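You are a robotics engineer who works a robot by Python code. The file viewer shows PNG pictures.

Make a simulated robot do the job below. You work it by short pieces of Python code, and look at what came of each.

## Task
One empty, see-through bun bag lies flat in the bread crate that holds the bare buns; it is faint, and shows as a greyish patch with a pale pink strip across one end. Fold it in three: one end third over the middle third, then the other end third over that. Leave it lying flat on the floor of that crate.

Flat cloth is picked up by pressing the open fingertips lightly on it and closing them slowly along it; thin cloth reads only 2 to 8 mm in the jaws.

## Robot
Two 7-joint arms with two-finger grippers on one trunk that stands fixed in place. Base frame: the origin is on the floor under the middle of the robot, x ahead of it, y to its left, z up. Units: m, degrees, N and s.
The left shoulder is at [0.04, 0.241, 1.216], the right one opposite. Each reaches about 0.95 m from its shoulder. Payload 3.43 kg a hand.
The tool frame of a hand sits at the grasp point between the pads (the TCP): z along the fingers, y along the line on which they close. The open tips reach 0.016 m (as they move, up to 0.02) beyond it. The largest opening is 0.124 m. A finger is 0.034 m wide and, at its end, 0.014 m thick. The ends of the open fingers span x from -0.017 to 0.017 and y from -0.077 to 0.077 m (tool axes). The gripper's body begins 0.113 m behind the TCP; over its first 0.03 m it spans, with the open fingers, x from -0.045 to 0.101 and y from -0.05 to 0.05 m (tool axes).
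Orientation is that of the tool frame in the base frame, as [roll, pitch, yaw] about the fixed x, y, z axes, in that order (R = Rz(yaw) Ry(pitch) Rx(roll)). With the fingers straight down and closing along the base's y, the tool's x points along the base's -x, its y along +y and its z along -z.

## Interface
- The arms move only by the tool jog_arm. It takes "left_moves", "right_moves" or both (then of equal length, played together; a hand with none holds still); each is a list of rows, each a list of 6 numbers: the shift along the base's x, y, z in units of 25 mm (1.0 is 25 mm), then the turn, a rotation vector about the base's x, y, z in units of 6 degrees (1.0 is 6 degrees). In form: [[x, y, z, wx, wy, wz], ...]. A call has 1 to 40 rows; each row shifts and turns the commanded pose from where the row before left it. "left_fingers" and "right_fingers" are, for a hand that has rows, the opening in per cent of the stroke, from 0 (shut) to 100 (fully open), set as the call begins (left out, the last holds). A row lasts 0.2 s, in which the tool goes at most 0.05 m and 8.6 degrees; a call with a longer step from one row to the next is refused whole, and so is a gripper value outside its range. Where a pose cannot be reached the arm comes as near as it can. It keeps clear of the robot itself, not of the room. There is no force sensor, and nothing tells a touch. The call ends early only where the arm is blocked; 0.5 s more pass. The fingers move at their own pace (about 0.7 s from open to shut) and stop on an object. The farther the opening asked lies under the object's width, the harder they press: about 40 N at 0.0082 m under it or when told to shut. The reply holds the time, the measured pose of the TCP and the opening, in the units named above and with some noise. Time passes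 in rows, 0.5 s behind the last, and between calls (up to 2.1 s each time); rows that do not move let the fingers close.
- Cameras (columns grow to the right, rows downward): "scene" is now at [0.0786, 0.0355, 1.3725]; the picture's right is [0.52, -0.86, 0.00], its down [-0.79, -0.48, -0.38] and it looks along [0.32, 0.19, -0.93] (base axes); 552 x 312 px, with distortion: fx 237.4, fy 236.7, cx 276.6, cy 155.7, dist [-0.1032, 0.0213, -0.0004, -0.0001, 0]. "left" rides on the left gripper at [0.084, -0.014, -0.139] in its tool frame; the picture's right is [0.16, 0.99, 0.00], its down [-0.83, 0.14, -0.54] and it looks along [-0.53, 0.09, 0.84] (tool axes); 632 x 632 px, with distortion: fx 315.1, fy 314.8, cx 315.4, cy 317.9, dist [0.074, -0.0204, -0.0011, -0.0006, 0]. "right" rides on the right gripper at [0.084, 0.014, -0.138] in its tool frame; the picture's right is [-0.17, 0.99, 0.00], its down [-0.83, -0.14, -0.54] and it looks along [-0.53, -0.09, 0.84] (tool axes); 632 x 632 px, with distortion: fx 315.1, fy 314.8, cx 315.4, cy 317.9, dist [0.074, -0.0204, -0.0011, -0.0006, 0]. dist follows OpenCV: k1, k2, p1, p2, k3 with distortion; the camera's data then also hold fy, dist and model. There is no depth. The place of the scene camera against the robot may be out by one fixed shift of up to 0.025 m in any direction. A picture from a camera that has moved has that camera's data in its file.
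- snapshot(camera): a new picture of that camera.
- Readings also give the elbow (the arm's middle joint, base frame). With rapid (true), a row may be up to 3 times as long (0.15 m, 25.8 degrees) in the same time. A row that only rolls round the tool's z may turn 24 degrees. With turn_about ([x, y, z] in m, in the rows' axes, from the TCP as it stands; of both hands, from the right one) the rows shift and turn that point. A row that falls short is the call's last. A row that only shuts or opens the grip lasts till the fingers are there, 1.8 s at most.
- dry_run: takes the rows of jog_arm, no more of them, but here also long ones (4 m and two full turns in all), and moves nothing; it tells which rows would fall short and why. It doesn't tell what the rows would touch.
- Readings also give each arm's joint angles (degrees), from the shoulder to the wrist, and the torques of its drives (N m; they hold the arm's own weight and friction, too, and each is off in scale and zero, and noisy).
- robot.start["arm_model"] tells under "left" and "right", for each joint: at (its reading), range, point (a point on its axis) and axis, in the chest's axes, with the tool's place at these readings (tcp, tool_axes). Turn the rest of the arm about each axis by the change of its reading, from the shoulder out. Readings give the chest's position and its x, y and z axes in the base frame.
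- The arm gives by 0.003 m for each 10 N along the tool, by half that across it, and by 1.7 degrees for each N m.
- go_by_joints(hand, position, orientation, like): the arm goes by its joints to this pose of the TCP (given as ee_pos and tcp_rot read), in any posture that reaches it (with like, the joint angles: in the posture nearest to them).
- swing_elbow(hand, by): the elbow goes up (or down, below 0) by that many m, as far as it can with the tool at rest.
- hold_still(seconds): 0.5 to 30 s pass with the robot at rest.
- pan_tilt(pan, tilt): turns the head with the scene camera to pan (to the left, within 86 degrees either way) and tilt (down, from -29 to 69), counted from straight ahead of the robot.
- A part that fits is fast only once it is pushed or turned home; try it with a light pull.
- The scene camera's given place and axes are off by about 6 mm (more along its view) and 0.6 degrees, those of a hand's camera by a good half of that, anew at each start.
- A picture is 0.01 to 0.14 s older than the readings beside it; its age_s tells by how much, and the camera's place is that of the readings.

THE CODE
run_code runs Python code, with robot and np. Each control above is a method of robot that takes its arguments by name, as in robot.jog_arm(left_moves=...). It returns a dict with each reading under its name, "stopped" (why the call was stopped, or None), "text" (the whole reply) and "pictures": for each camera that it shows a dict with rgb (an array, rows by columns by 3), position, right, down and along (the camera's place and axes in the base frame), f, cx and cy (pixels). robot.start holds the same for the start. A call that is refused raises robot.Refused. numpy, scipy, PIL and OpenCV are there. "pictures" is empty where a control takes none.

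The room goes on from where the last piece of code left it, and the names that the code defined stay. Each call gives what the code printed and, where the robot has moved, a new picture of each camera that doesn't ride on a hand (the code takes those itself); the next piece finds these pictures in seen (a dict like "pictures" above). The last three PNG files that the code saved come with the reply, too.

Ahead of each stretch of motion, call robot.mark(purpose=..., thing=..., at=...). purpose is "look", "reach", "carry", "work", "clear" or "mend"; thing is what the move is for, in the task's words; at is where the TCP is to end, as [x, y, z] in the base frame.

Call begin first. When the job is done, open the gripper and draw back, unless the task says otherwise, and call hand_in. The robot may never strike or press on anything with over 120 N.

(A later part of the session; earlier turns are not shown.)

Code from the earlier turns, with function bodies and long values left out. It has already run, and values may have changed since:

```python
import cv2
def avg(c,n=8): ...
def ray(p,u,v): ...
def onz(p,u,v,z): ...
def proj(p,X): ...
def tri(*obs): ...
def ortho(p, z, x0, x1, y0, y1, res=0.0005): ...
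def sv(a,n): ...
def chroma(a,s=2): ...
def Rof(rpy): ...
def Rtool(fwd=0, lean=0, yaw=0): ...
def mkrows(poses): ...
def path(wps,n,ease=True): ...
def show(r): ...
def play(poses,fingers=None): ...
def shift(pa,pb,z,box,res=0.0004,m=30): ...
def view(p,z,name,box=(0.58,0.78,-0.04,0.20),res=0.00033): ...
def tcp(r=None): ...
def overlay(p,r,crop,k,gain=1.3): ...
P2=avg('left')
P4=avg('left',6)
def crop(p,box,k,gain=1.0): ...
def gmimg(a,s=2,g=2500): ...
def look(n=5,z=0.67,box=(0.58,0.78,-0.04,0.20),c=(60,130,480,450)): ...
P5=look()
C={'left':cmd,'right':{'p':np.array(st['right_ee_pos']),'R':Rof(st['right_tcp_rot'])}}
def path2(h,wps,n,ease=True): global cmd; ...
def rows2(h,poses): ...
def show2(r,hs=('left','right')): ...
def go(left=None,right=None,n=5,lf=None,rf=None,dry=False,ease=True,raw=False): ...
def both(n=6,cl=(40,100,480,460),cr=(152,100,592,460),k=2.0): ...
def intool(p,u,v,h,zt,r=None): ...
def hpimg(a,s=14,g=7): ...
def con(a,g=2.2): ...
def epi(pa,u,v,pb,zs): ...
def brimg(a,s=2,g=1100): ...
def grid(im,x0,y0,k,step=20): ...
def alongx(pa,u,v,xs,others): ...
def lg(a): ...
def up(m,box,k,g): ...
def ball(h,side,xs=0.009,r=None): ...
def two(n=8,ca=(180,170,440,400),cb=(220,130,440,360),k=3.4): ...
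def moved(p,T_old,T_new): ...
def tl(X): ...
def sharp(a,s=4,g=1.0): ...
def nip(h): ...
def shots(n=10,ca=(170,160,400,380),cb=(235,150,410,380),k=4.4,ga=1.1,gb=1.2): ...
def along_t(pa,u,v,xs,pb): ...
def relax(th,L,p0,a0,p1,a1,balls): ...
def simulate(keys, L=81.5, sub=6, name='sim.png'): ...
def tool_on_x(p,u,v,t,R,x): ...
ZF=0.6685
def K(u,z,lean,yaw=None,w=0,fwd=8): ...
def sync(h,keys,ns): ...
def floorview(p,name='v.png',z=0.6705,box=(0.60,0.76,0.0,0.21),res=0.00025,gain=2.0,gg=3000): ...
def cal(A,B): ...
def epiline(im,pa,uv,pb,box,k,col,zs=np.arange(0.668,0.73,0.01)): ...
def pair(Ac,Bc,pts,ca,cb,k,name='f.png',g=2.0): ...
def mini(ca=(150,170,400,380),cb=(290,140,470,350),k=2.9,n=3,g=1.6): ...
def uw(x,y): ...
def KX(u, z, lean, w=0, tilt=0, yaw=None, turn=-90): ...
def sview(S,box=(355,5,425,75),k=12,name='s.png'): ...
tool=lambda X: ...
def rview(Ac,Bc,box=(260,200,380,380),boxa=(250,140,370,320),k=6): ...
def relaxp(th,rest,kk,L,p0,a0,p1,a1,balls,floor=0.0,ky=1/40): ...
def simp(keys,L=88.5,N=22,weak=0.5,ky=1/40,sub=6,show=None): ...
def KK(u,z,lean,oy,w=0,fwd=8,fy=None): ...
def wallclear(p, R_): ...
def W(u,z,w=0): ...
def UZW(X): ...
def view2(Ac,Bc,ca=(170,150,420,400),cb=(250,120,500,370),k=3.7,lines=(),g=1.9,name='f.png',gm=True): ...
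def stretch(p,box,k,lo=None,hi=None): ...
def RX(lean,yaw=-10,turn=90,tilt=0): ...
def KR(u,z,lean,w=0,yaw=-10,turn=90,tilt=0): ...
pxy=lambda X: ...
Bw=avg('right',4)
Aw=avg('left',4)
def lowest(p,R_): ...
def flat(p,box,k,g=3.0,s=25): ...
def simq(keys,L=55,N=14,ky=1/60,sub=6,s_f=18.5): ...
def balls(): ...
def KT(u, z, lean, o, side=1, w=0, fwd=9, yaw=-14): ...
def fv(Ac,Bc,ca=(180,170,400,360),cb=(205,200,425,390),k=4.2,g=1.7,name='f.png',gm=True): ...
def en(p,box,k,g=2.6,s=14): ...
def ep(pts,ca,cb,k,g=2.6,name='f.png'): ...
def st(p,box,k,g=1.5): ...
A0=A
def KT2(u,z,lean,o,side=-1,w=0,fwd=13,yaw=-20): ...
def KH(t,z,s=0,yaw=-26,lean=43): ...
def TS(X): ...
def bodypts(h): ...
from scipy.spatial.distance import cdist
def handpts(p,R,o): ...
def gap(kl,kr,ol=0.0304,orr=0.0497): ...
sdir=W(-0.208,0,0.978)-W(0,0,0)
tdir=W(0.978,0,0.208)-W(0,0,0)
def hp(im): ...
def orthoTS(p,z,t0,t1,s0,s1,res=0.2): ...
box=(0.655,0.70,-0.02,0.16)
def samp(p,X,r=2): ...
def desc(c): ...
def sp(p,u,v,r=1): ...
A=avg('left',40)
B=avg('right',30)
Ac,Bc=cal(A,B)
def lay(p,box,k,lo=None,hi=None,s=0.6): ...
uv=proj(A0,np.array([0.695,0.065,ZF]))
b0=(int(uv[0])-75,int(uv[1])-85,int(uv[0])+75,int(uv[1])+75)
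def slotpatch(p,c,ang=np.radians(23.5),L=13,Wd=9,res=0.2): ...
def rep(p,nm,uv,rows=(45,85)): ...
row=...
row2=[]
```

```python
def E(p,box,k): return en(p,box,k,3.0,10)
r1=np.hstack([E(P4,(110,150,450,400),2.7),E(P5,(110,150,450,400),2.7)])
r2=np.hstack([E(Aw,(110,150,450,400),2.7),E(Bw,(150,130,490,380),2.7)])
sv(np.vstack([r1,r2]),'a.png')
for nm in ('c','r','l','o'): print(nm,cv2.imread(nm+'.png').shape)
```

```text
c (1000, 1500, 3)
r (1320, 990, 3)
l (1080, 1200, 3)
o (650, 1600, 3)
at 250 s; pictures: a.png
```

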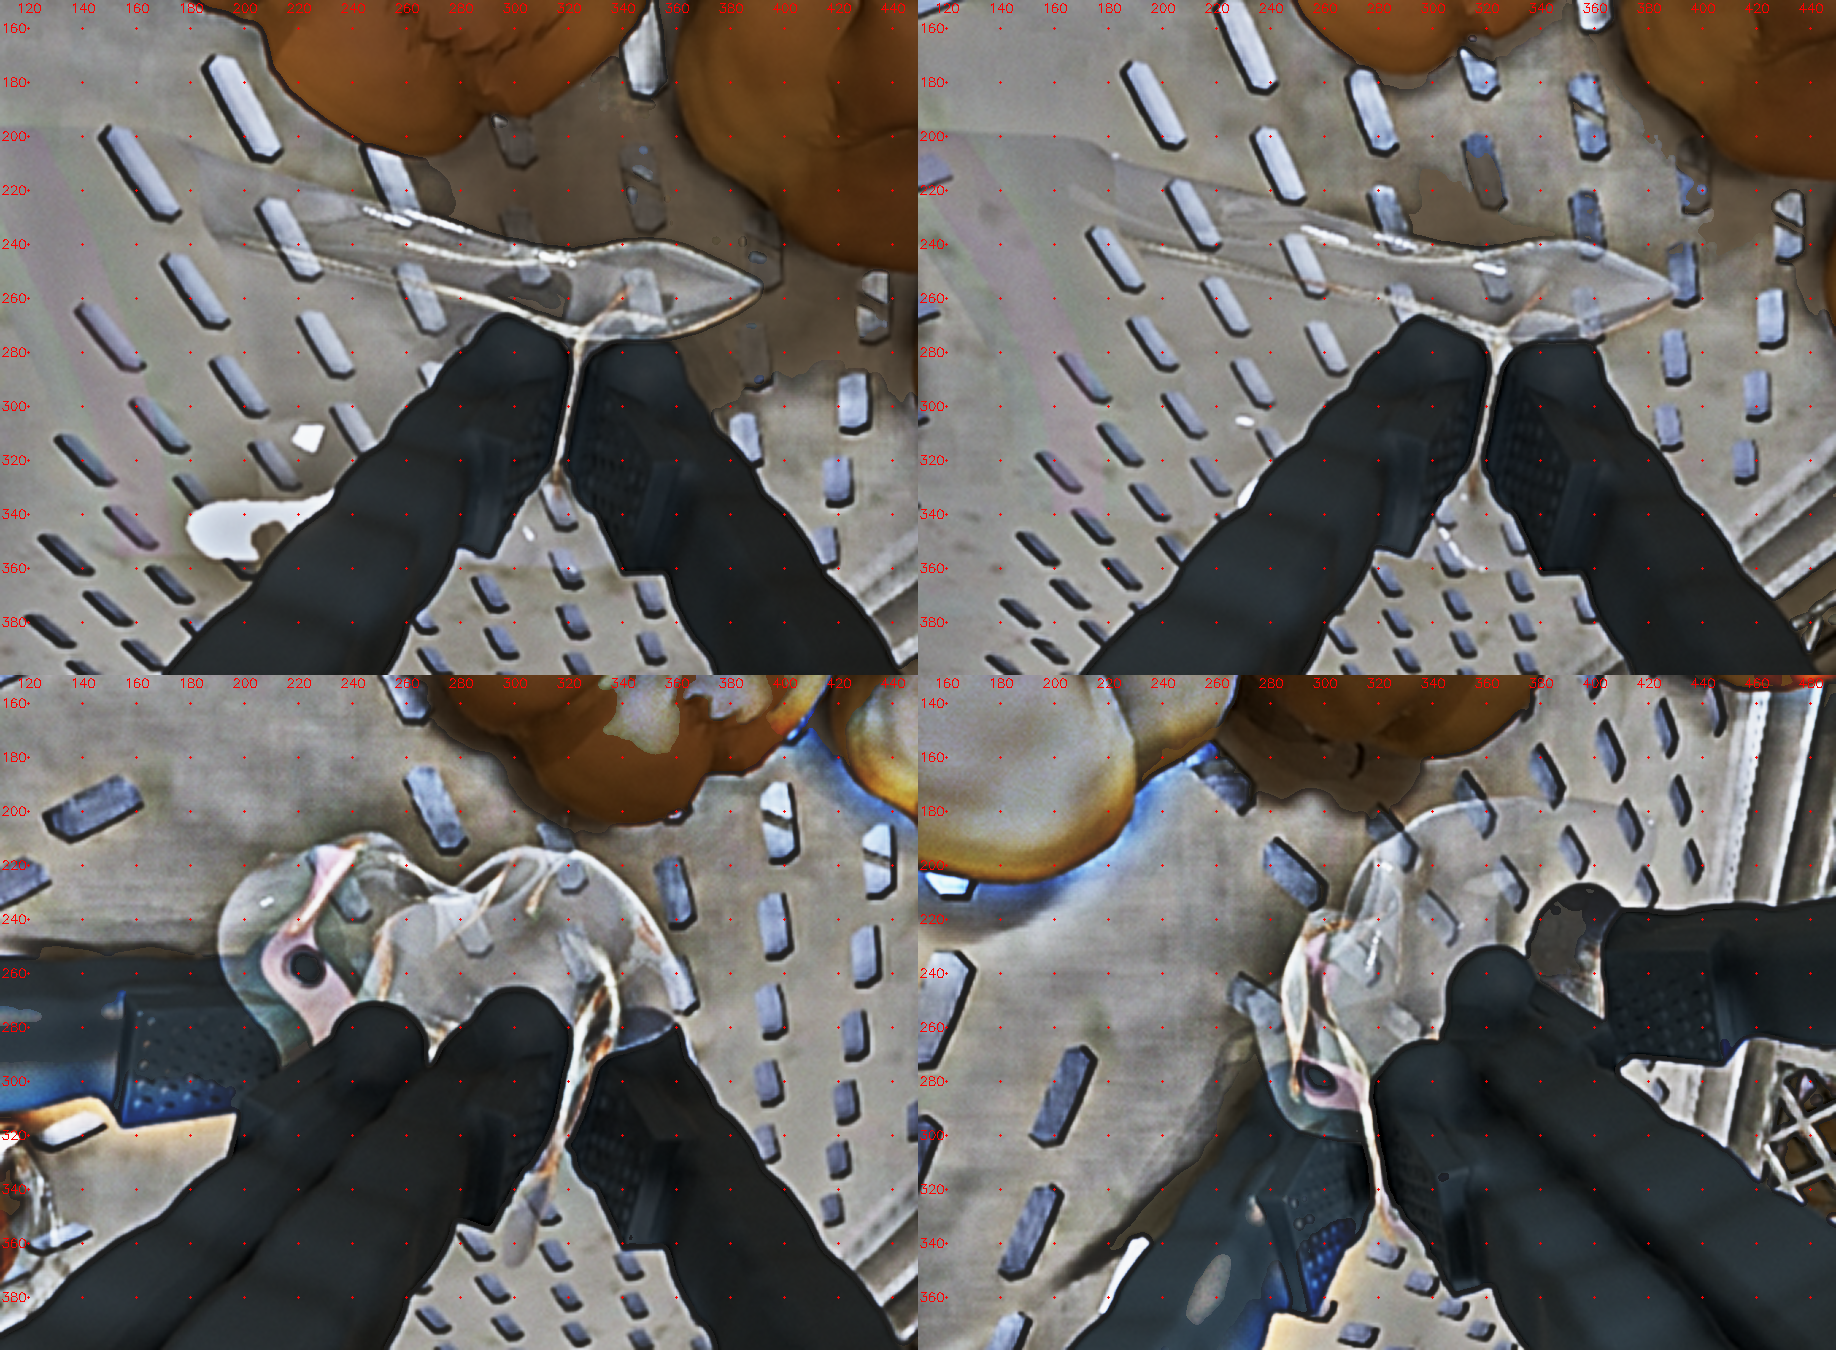

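View /workdir/runs/start0/o.png

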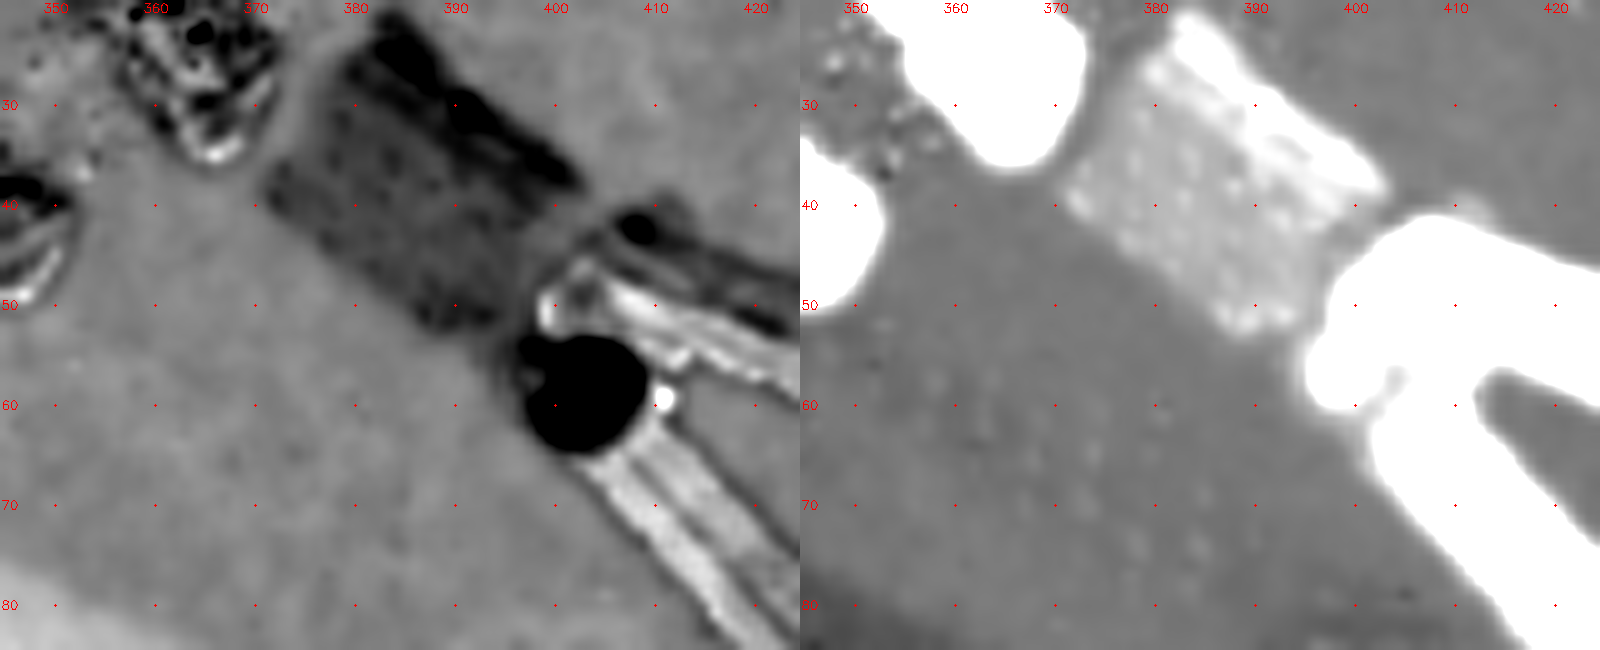

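View /workdir/runs/start0/l.png

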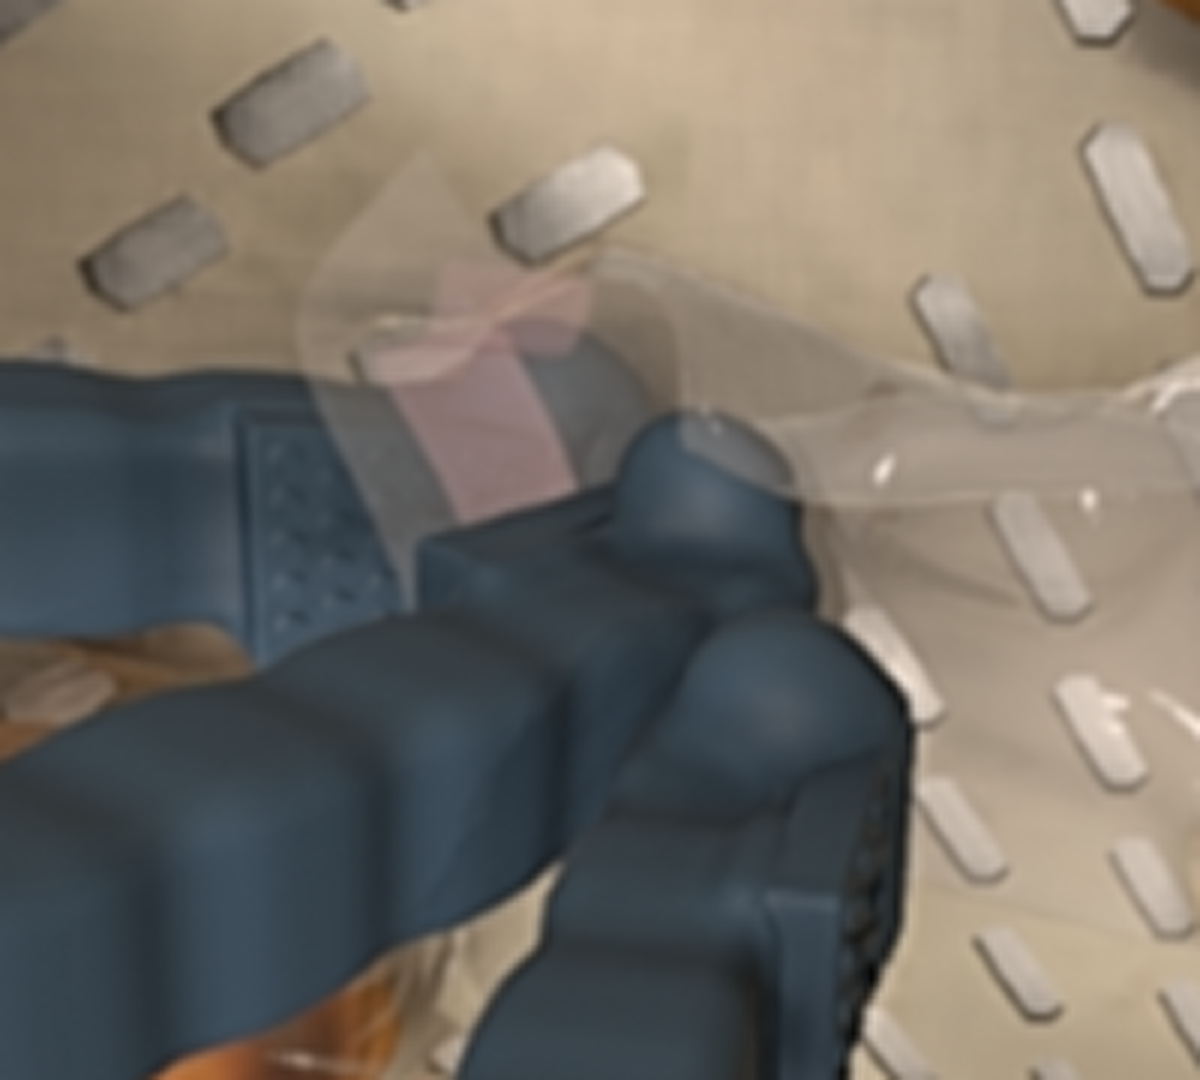

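```python
def pinkmask(p,box,k=4):
    c=crop(p,box,k).astype(np.float32);br,gm=chroma(c,k*0.5);return gm
gA=pinkmask(Ac,(210,140,325,300));gB=pinkmask(Bc,(238,205,408,285))
def edges(g,box,k,axis,thr):
    out=[]
    G=g if axis==0 else g.T
    for i in range(0,G.shape[0],k):
        m=np.where(G[i]<thr)[0]
        if len(m)>2*k:
            seg=max(np.split(m,np.where(np.diff(m)>2*k)[0]+1),key=len)
            a,b=(seg[0]+.5)/k-.5,(seg[-1]+.5)/k-.5;c=(i+.5)/k-.5
            out.append(((box[0]+a,box[1]+c),(box[0]+b,box[1]+c)) if axis==0 else ((box[0]+c,box[1]+a),(box[0]+c,box[1]+b)))
    return np.array(out)
print(np.percentile(gA,[1,5,10,20,50]),np.percentile(gB,[1,5,10,20,50]))
eA=edges(gA,(210,140),4,0,-0.022);eB=edges(gB,(238,205),4,1,(np.percentile(gB,5)+np.percentile(gB,25))/2)
def match(uv,curve):
    zs=np.arange(-2,25,0.1);X=np.array([onz(Ac,*uv,ZF+z/1000) for z in zs]);q=proj(Bc,X)
    d=q[:,1]-np.interp(q[:,0],curve[:,0],curve[:,1]);i=np.abs(d).argmin();return TS(X[i])
for row in eA[::10]:
    if 160<row[0,1]<280: print(row.round(0).tolist(),match(row[0],eB[:,0]),match(row[1],eB[:,1]))
for nm,uv in [('hinge',(262.5,151)),('hinge',(250,172)),('hinge',(240,195)),('hinge',(225,238)),('hinge',(225,262)),('hinge',(229,279)),('heel',(311,199)),('heel',(297,214)),('heel',(282,222)),('heel',(286,250)),('heel',(286,261))]: print(nm,TS(onz(Ac,*uv,ZF+0.003)))
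for nm,uv in [('edge',(286,183)),('edge',(281,198)),('edge',(267,215)),('edge',(256,228)),('edge',(253,250)),('edge',(254,268))]: print(nm,[TS(onz(Ac,*uv,ZF+z/1000)).tolist() for z in (9,14)])
```

```text
[-0.03078995 -0.02726519 -0.01872973  0.00253642  0.02429173] [-0.01873555 -0.01590601 -0.01237286  0.01559109  0.04612474]
[[263.0, 169.0], [281.0, 169.0]] [ 23.6   4.9 -44.6] [ 32.8  11.3 -50.4]
[[258.0, 179.0], [279.0, 179.0]] [ 22.3   4.9 -38.4] [ 33.5  10.6 -45. ]
[[255.0, 189.0], [274.0, 189.0]] [ 21.7   4.4 -32. ] [ 32.2  10.7 -38.8]
[[249.0, 199.0], [269.0, 199.0]] [ 19.9   4.4 -25. ] [ 30.9  10.9 -32.3]
[[245.0, 209.0], [263.0, 209.0]] [ 19.    4.3 -17.9] [ 29.2  11.1 -25.3]
[[242.0, 219.0], [254.0, 219.0]] [ 18.5   4.3 -10.9] [ 26.   12.4 -18. ]
[[239.0, 229.0], [252.0, 229.0]] [18.1  4.8 -3.8] [ 26.3  12.4 -11.3]
[[240.0, 239.0], [251.0, 239.0]] [19.9  4.9  2.9] [27.  12.8 -4.6]
[[236.0, 256.0], [245.0, 256.0]] [20.   6.3 15.7] [26.3 13.6  8.3]
[[234.0, 266.0], [246.0, 266.0]] [20.3  6.6 23.8] [28.6 12.9 15.9]
[[237.0, 276.0], [245.0, 276.0]] [24.5  8.5 29.6] [29.6 12.6 24.4]
hinge [ 20.9   3.  -52.4]
hinge [ 16.8   3.  -39.2]
hinge [ 14.1   3.  -24.2]
hinge [10.6  3.   7.6]
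hinge [13.7  3.  25.9]
hinge [19.   3.  39.2]
heel [ 54.1   3.  -38.6]
heel [ 49.2   3.  -26.6]
heel [ 42.2   3.  -18. ]
heel [50.3  3.  -0.1]
heel [52.8  3.   8.1]
edge [[37.6, 9.0, -43.7], [37.7, 14.0, -45.5]]
edge [[37.4, 9.0, -34.6], [37.5, 14.0, -36.7]]
edge [[32.4, 9.0, -21.6], [32.6, 14.0, -24.0]]
edge [[28.3, 9.0, -10.8], [28.6, 14.0, -13.5]]
edge [[30.0, 9.0, 5.1], [30.2, 14.0, 1.8]]
edge [[33.9, 9.0, 18.4], [34.0, 14.0, 14.8]]
at 250 s; pictures: none, as the robot has not moved
```

```python
def PT(t,z,s): return W(-3.5,z,19)+t*tdir+s*sdir
def KL(t,z,s,lean,o,side=-1,fwd=12,yaw=-26):
    # left hand: lowest (near) ball of the given finger at height z, capsule centre at t,s
    R_=Rtool(fwd,lean,yaw);c=R_.apply([0,side*(o/2000+0.0093),0.009]);dz=abs(R_.apply([0.009,0,0])[2])
    return (PT(t,z,s)+[0,0,dz]-c,R_)
def pb(k,o): return [TS(k[0]+k[1].apply([xs,sd*(o/2000+0.0093),0.009])).tolist() for sd in(-1,1) for xs in(0.009,-0.009)]
print(pb(KL(41,14,-3,4,5),5),pb(KT2(12.5,6.5,4,30.4,w=19,fwd=12),30.4))
print([TS(ball(h,s,xs)).tolist() for h in('left','right') for s in(-1,1) for xs in (0.009,-0.009)])
for k in (KL(43,14,-3,3,5),KL(21,13,-3,3,5),KL(21,13,-3,-8,5)):
    print(wallclear(*k),gap(k,KH(14,14.5,s=-5,yaw=-28),0.005,0.0497))
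```

```text
[[41.1, 14.0, -11.8], [40.9, 17.7, 5.8], [64.6, 15.6, -11.8], [64.4, 19.4, 5.8]] [[14.9, 4.6, -12.1], [16.4, 8.4, 5.4], [63.5, 8.1, -17.2], [65.1, 11.8, 0.4]]
[[49.3, 60.0, -13.3], [53.1, 62.8, 4.0], [97.1, 59.0, -23.6], [100.9, 61.8, -6.2], [-2.9, 47.1, 27.9], [10.3, 59.4, 28.2], [-1.4, 46.7, -40.2], [11.8, 59.0, -39.9]]
(37, 249) 6.4
(59, 227) 2.6
(37, 253) 3.7
at 250 s; pictures: none, as the robot has not moved
```

```python
def gap2(kl,kr,ol,orr):
    a=handpts(*kl,ol/1000);b=handpts(*kr,orr/1000);nf=2*7*3*len(np.arange(0.018,-0.114,-0.006))
    D=cdist(a,b)*1000
    return 'fingers %.1f body %.1f'%(D[:nf,:nf].min(),min(D[nf:].min(),D[:,nf:].min()))
for s_ in (-3,-5):
  for orr in (50,56):
    print(s_,orr,[gap2(k,KH(15,14.5,s=-6,yaw=-27),5,orr) for k in (KL(43,14,s_,3,5),KL(21,13,s_,3,5),KL(21,13,s_,0,5))])
```

```text
-3 50 ['fingers 5.5 body 25.9', 'fingers 2.8 body 5.8', 'fingers 3.1 body 11.5']
-3 56 ['fingers 8.0 body 25.9', 'fingers 5.6 body 5.8', 'fingers 5.8 body 11.5']
-5 50 ['fingers 5.7 body 25.9', 'fingers 2.3 body 4.7', 'fingers 3.0 body 10.8']
-5 56 ['fingers 8.4 body 25.9', 'fingers 4.1 body 4.7', 'fingers 4.5 body 10.8']
at 250 s; pictures: none, as the robot has not moved
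```

```python
kl1=KL(45,34,-4,2,30.4); kl2=KL(44,14.5,-4,3,30.4)
kr1=KH(12,30,s=-6,yaw=-28); kr2=KH(14.5,15.5,s=-6,yaw=-28)
pl=sync('left',[kl1,kl2],[4,4]); pr=sync('right',[kr1,kr2],[4,4])
print([gap2(a,b,30.4,56) for a,b in zip(pl,pr)][::2],[wallclear(*k) for k in pl][::2])
t=go(left=pl,right=pr,raw=True,dry=True)
if 'every row' in t:
    robot.mark(purpose='mend',thing='bun bag: reopen the too short pink flap',at=[float(v) for v in kl2[0]])
    go(left=pl,right=pr,raw=True,rf=45)
    def st(): print([TS(ball(h,s,xs)).tolist() for h in('left','right') for s in(-1,1) for xs in (0.009,-0.009)])
    st()
    def look(ca=(180,170,400,360),cb=(205,200,425,390),k=4.2,n=6,g=2.6):
        global A,B,Ac,Bc
        A=avg('left',n);B=avg('right',n);Ac,Bc=cal(A,B)
        a=en(Ac,ca,k,g);b=en(Bc,cb,k,g);h=max(a.shape[0],b.shape[0])
        sv(np.hstack([np.pad(m,((0,h-m.shape[0]),(0,0),(0,0))) for m in(a,b)]),'f.png')
    look()
```

```text
['fingers 15.7 body 48.9', 'fingers 10.9 body 45.2', 'fingers 9.0 body 43.3', 'fingers 8.8 body 40.0'] [(32, 268), (25, 270), (22, 266), (23, 264)]
Traceback (most recent call last):
  File "code153", line 6, in <module>
    t=go(left=pl,right=pr,raw=True,dry=True)
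  File "code15", line 24, in go
    kw[h+'_moves']=rows2(h,ps[h])
                   ~~~~~^^^^^^^^^
  File "code15", line 11, in rows2
    rows.append([float(v) for v in row(p,R,q,S_)]);p,R=np.array(q,float),S_
                                   ~~~^^^^^^^^^^
TypeError: 'numpy.ndarray' object is not callable
at 250 s; pictures: none, as the robot has not moved
```

```python
import linecache, re
srcs={k:''.join(v[2]) for k,v in linecache.cache.items() if k.startswith('code') and len(v)==4}
defs={}
for k in sorted(srcs,key=lambda s:int(s[4:])):
    for m_ in re.finditer(r'^def (\w+)\(',srcs[k],re.M): defs[m_.group(1)]=k
print([(n,k) for n,k in defs.items() if not callable(globals().get(n))])
s_=srcs[defs['row']]; i_=s_.index('def row('); print(s_[i_:i_+400])
```

```text
[('row', 'code4'), ('Rl', 'code7')]
at 250 s; pictures: none, as the robot has not moved
```

```python
def row(pa,Ra,pb_,Rb): return list((np.array(pb_)-pa)/0.025)+list(np.degrees((Rb*Ra.inv()).as_rotvec())/6)
def st(): print([TS(ball(h,s,xs)).tolist() for h in('left','right') for s in(-1,1) for xs in (0.009,-0.009)])
def look(ca=(180,170,400,360),cb=(205,200,425,390),k=4.2,n=6,g=2.6):
    global A,B,Ac,Bc
    A=avg('left',n);B=avg('right',n);Ac,Bc=cal(A,B)
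    a=en(Ac,ca,k,g);b=en(Bc,cb,k,g);h=max(a.shape[0],b.shape[0])
    sv(np.hstack([np.pad(m,((0,h-m.shape[0]),(0,0),(0,0))) for m in(a,b)]),'f.png')
t=go(left=pl,right=pr,raw=True,dry=True)
if 'every row' in t:
    robot.mark(purpose='mend',thing='bun bag: reopen the too short pink flap',at=[float(v) for v in kl2[0]])
    go(left=pl,right=pr,raw=True,rf=45)
    st();look()
```

```text
every row is in reach
t 252.1 stopped None
  left [0.7181, 0.1109, 0.6951] err mm [-1.  -0.8  0.2] rot err [-0.2  0.3 -0.1] open 0.0303 tau [28.23, -0.66, 4.67, 5.24] q [61.8, -0.8, -65.2, 20.8, 74.7, -70.5, 14.4] elb [0.3678, 0.2097, 1.0534]
  right [0.6921, 0.0565, 0.6924] err mm [-0.6 -1.7  1.8] rot err [ 0.1 -0.3 -0. ] open 0.0557 tau [22.49, -3.7, 3.9, 6.04] q [49.6, 0.9, -56.2, 34.5, 89.7, -46.7, -42.1] elb [0.3321, -0.2205, 0.9889]
[[42.9, 14.8, -13.4], [42.7, 18.5, 4.1], [91.7, 17.1, -13.4], [91.6, 20.8, 4.2], [4.8, 11.3, 31.2], [18.0, 23.6, 31.6], [7.4, 11.0, -43.1], [20.6, 23.4, -42.6]]
at 252 s; pictures: scene, f.png
```

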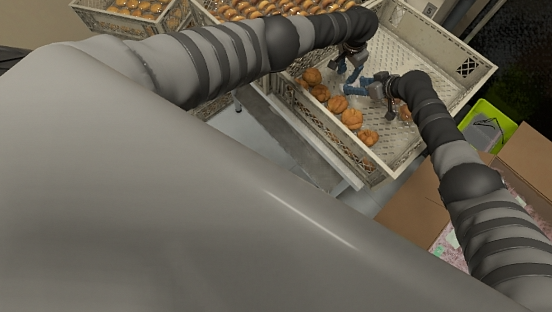

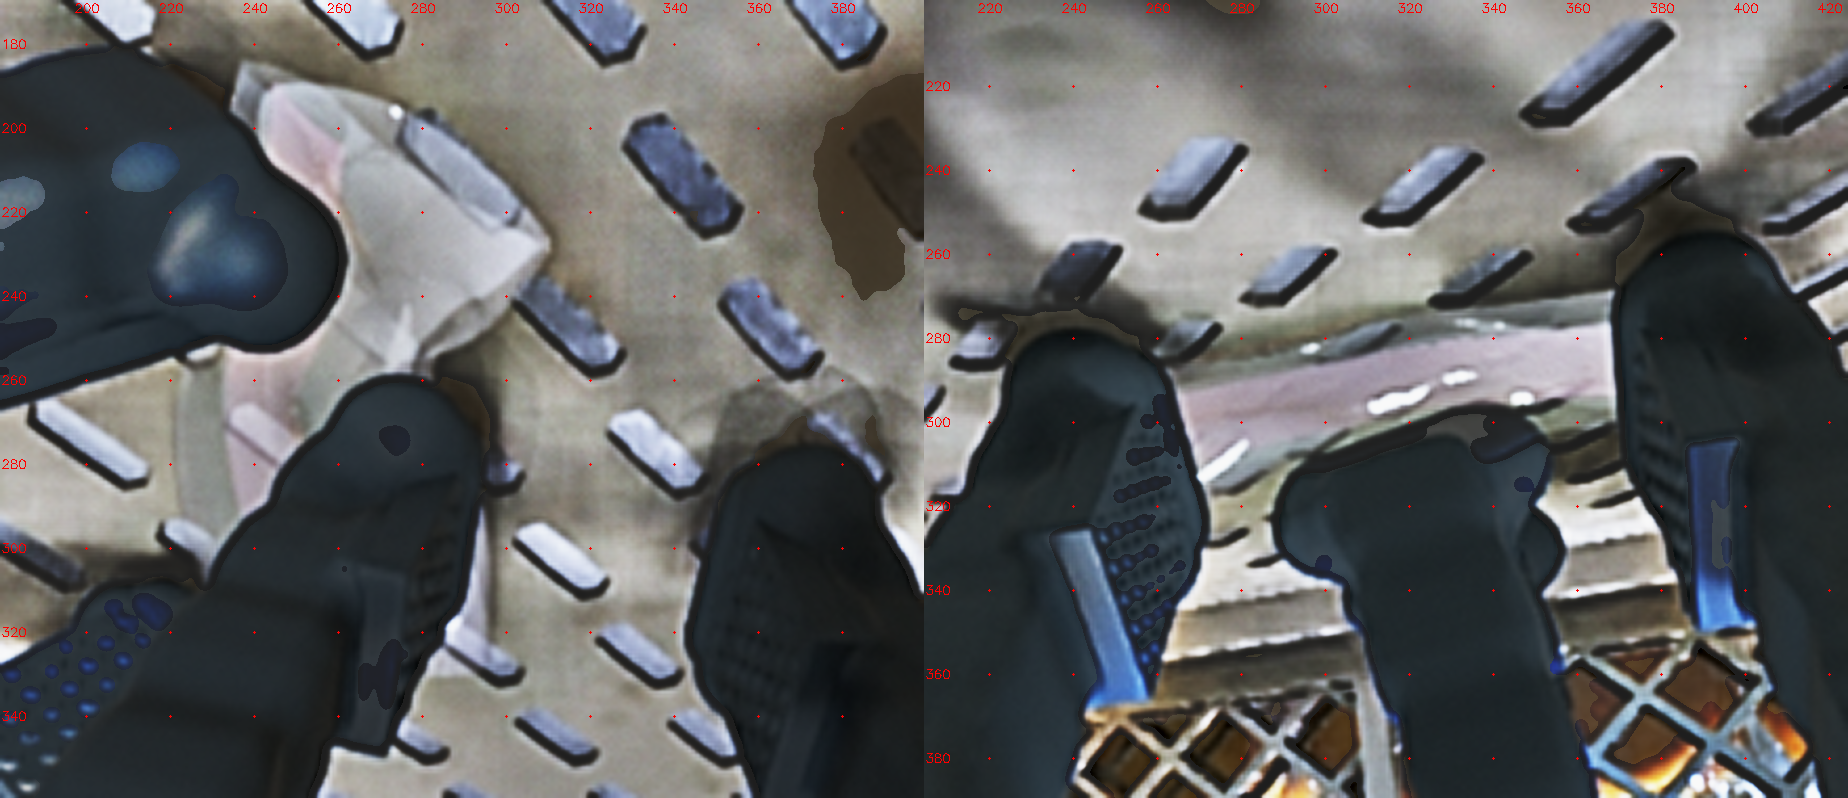

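```python
ks=[KL(40,12.5,-4,3,30.4),KL(35,13,-4,3,30.4),KL(31.5,16.5,-4,3,30.4),KL(27,20,-4,3,30.4)]
pl=sync('left',ks,[2,2,2,3])
print([gap2(a,(C['right']['p'],C['right']['R']),30.4,56) for a in ks])
robot.mark(purpose='mend',thing='bun bag: reopen the too short pink flap',at=[float(v) for v in ks[-1][0]])
go(left=pl,raw=True);st();look()
```

```text
['fingers 8.2 body 34.7', 'fingers 7.2 body 29.9', 'fingers 7.1 body 27.0', 'fingers 7.1 body 22.8']
t 254.2 stopped None
  left [0.7116, 0.0969, 0.7013] err mm [-0.1  0.5  0.9] rot err [-0.2  0.3 -0. ] open 0.0303 tau [27.02, -0.11, 5.34, 5.84] q [60.5, 1.6, -65.9, 29.0, 73.8, -74.1, 21.1] elb [0.3656, 0.2241, 1.0447]
[[27.5, 21.0, -13.1], [27.3, 24.7, 4.5], [76.3, 23.3, -13.1], [76.1, 27.0, 4.6], [4.8, 11.4, 31.2], [18.0, 23.7, 31.6], [7.3, 11.3, -43.1], [20.4, 23.7, -42.7]]
at 254 s; pictures: scene, f.png
```

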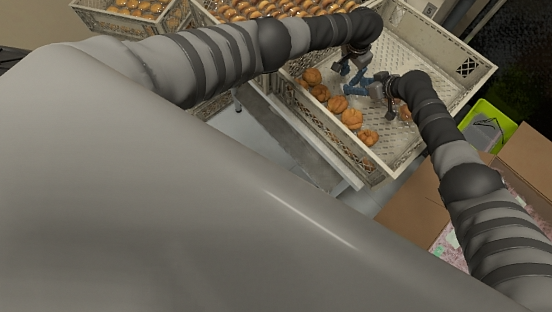

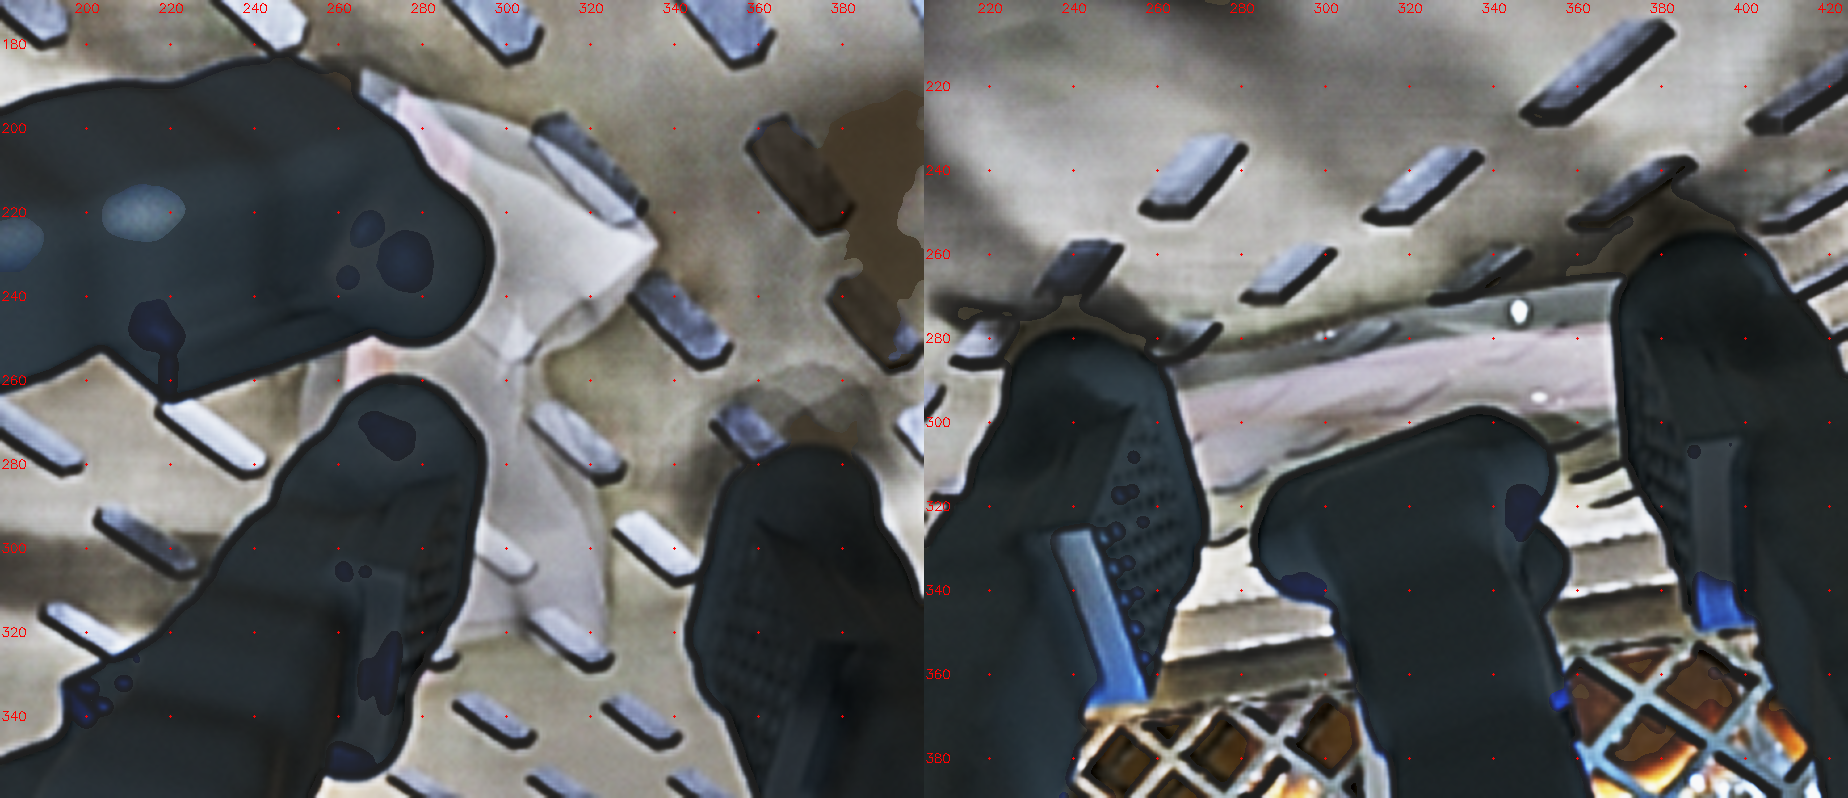

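```python
A=avg('left',20);B=avg('right',20);Ac,Bc=cal(A,B)
sv(np.vstack([en(Bc,(255,255,385,335),13,3.5,8)]),'b.png')
sv(np.hstack([en(Ac,(240,175,345,335),7,4.0,7),lay(Ac,(240,175,345,335),7,0.17,0.40)]),'a.png')
```

```text
0.17 0.4
at 254 s; pictures: b.png, a.png
```

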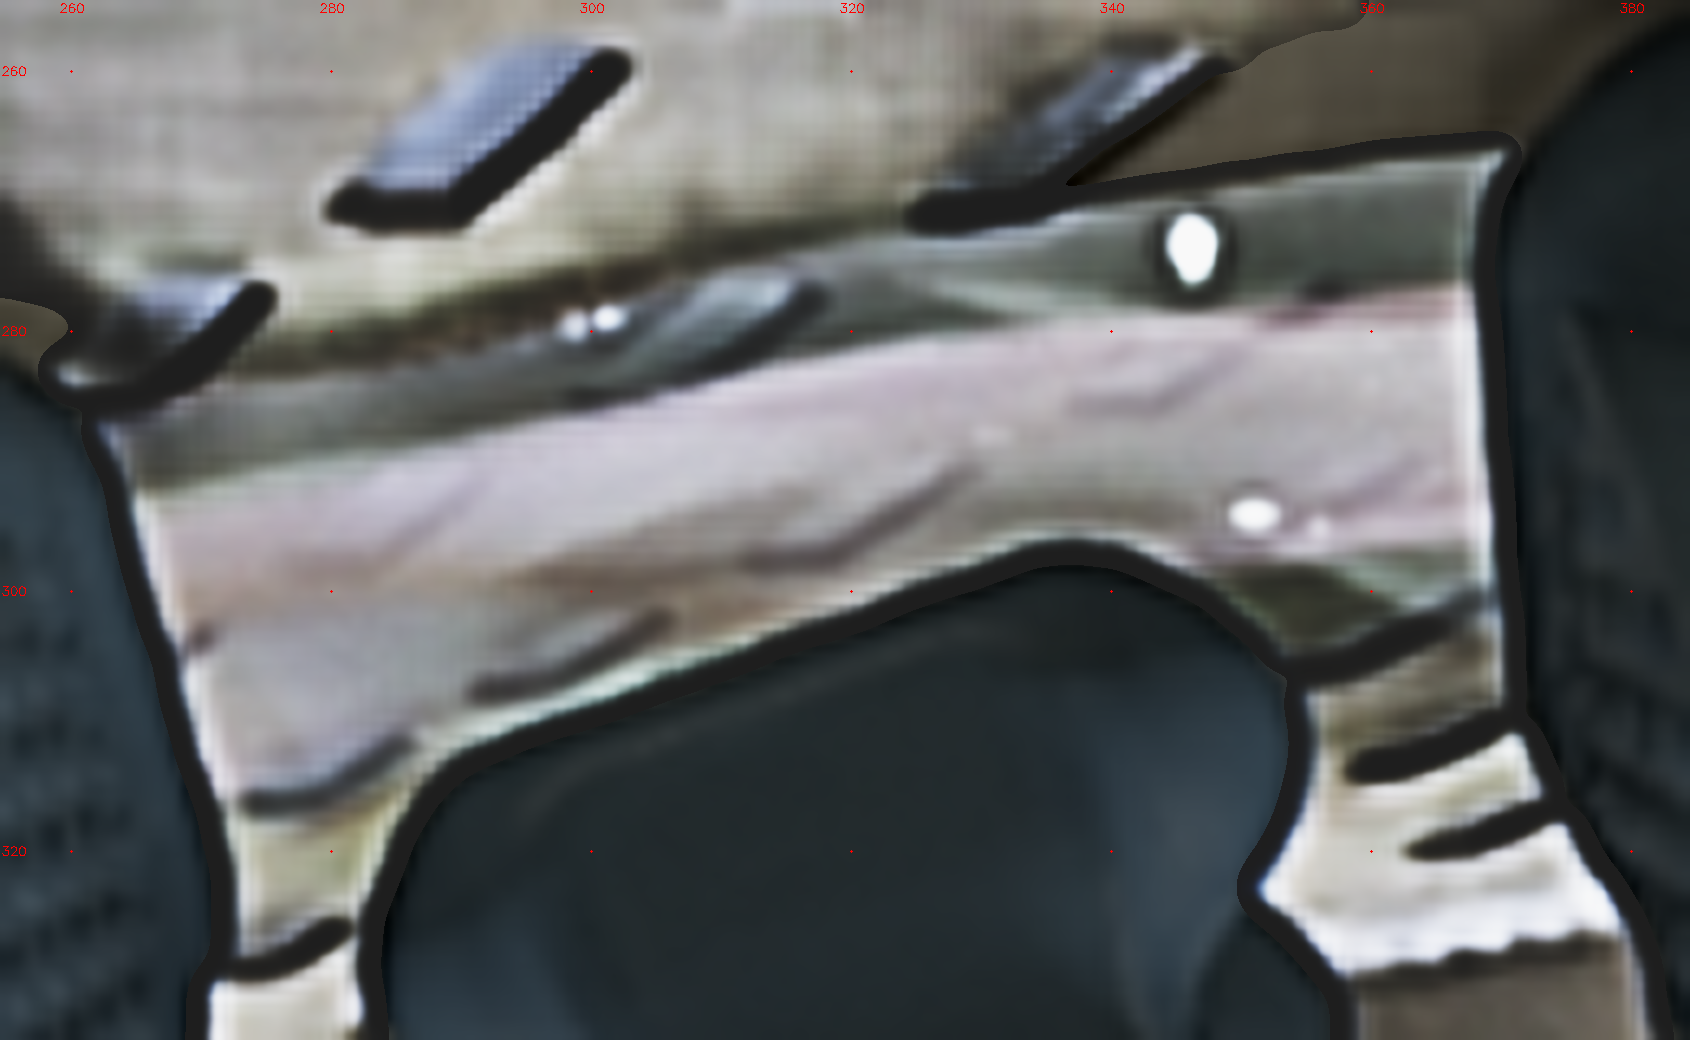

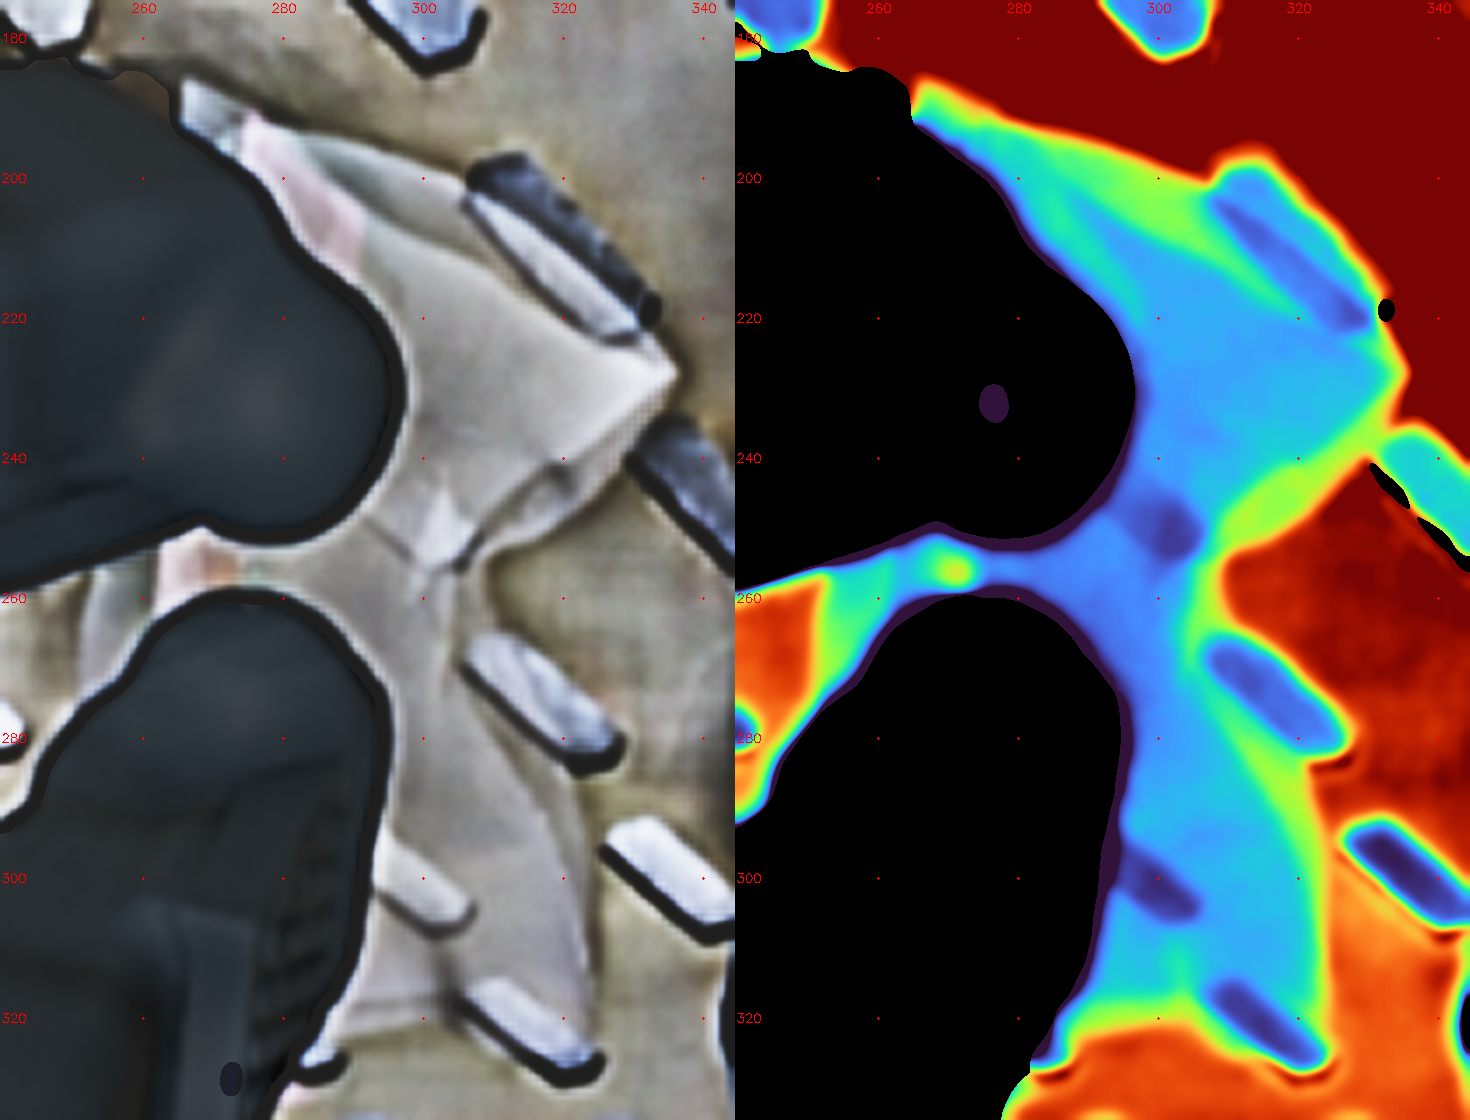

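```python
for nm,uv in [('hinge near',(266,186)),('hinge mid',(251,266)),('heel near',(336,228)),('notch',(309,256)),('heel',(323,290)),('heel far',(325,326)),('far side',(288,323))]: print(nm,TS(onz(Ac,*uv,ZF+0.003)))
for nm,uv in [('hinge',(368,266)),('hinge',(335,271)),('hinge',(310,276)),('hinge',(285,283)),('hinge',(265,286))]: print('B',nm,TS(onz(Bc,*uv,ZF+0.003)))
pin=np.array([(262,293),(280,290),(300,286),(320,281),(340,279),(368,276)],float);pout=np.array([(262,312),(280,311),(300,308),(320,301),(345,298),(368,296)],float)
print(match((262,255),pin),match((273,255),pout),match((275,195),pin),match((291,212),pout))
# ray under the left ball as seen from the right camera
for uv in [(337,297),(310,305),(290,313)]:
    d=ray(Bc,*uv);o=Bc['position'];print(uv,[TS(o+d*l).tolist() for l in (0.15,0.16,0.17)])
```

```text
hinge near [ 18.7   3.  -52.6]
hinge mid [12.  3. -7.]
heel near [ 54.5   3.  -37.1]
notch [ 43.1   3.  -18.6]
heel [54.6  3.   4. ]
heel far [61.3  3.  34.7]
far side [36.4  3.  35.5]
B hinge [  8.    3.  -37.1]
B hinge [  7.1   3.  -19.8]
B hinge [ 8.2  3.  -6.1]
B hinge [12.3  3.   8.6]
B hinge [11.9  3.  20.1]
[ 17.9   3.3 -15.5] [ 24.2  13.2 -23. ] [ 23.1   5.1 -50.1] [ 31.1  13.9 -47.5]
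(337, 297) [[-5.3, 21.3, -19.7], [4.2, 18.3, -19.2], [13.7, 15.2, -18.7]]
(310, 305) [[-6.0, 23.4, -6.5], [3.5, 20.5, -5.1], [12.9, 17.6, -3.8]]
(290, 313) [[-7.0, 26.1, 3.2], [2.4, 23.4, 5.3], [11.8, 20.6, 7.4]]
at 254 s; pictures: none, as the robot has not moved
```

```python
ks=[KL(31,27,-4,3,30.4),KL(44,25,-4,3,30.4),KL(47,14,-4,3,30.4)]
pl=sync('left',ks,[2,3,3])
print([wallclear(*k) for k in ks])
robot.mark(purpose='mend',thing='bun bag: reopen the too short pink flap',at=[float(v) for v in ks[-1][0]])
go(left=pl,raw=True);st()
A=avg('left',20);B=avg('right',20);Ac,Bc=cal(A,B)
sv(np.vstack([en(Bc,(255,255,385,335),13,3.5,8)]),'b.png')
sv(np.hstack([en(Ac,(205,175,315,335),7,4.0,7),lay(Ac,(205,175,315,335),7,0.17,0.40)]),'a.png')
```

```text
[(37, 250), (24, 263), (21, 266)]
t 256.3 stopped None
  left [0.7193, 0.1148, 0.6955] err mm [-1.1  0.4  1.1] rot err [-0.2  0.3 -0.1] open 0.0303 tau [28.4, -0.83, 4.48, 5.16] q [61.7, -0.5, -64.4, 21.1, 74.2, -70.9, 14.2] elb [0.3686, 0.2095, 1.0551]
[[47.0, 15.2, -14.1], [46.8, 18.9, 3.5], [95.8, 17.5, -13.9], [95.5, 21.2, 3.6], [5.0, 11.3, 31.2], [18.1, 23.6, 31.6], [7.4, 11.2, -43.0], [20.5, 23.6, -42.6]]
0.17 0.4
at 256 s; pictures: scene, b.png, a.png
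```

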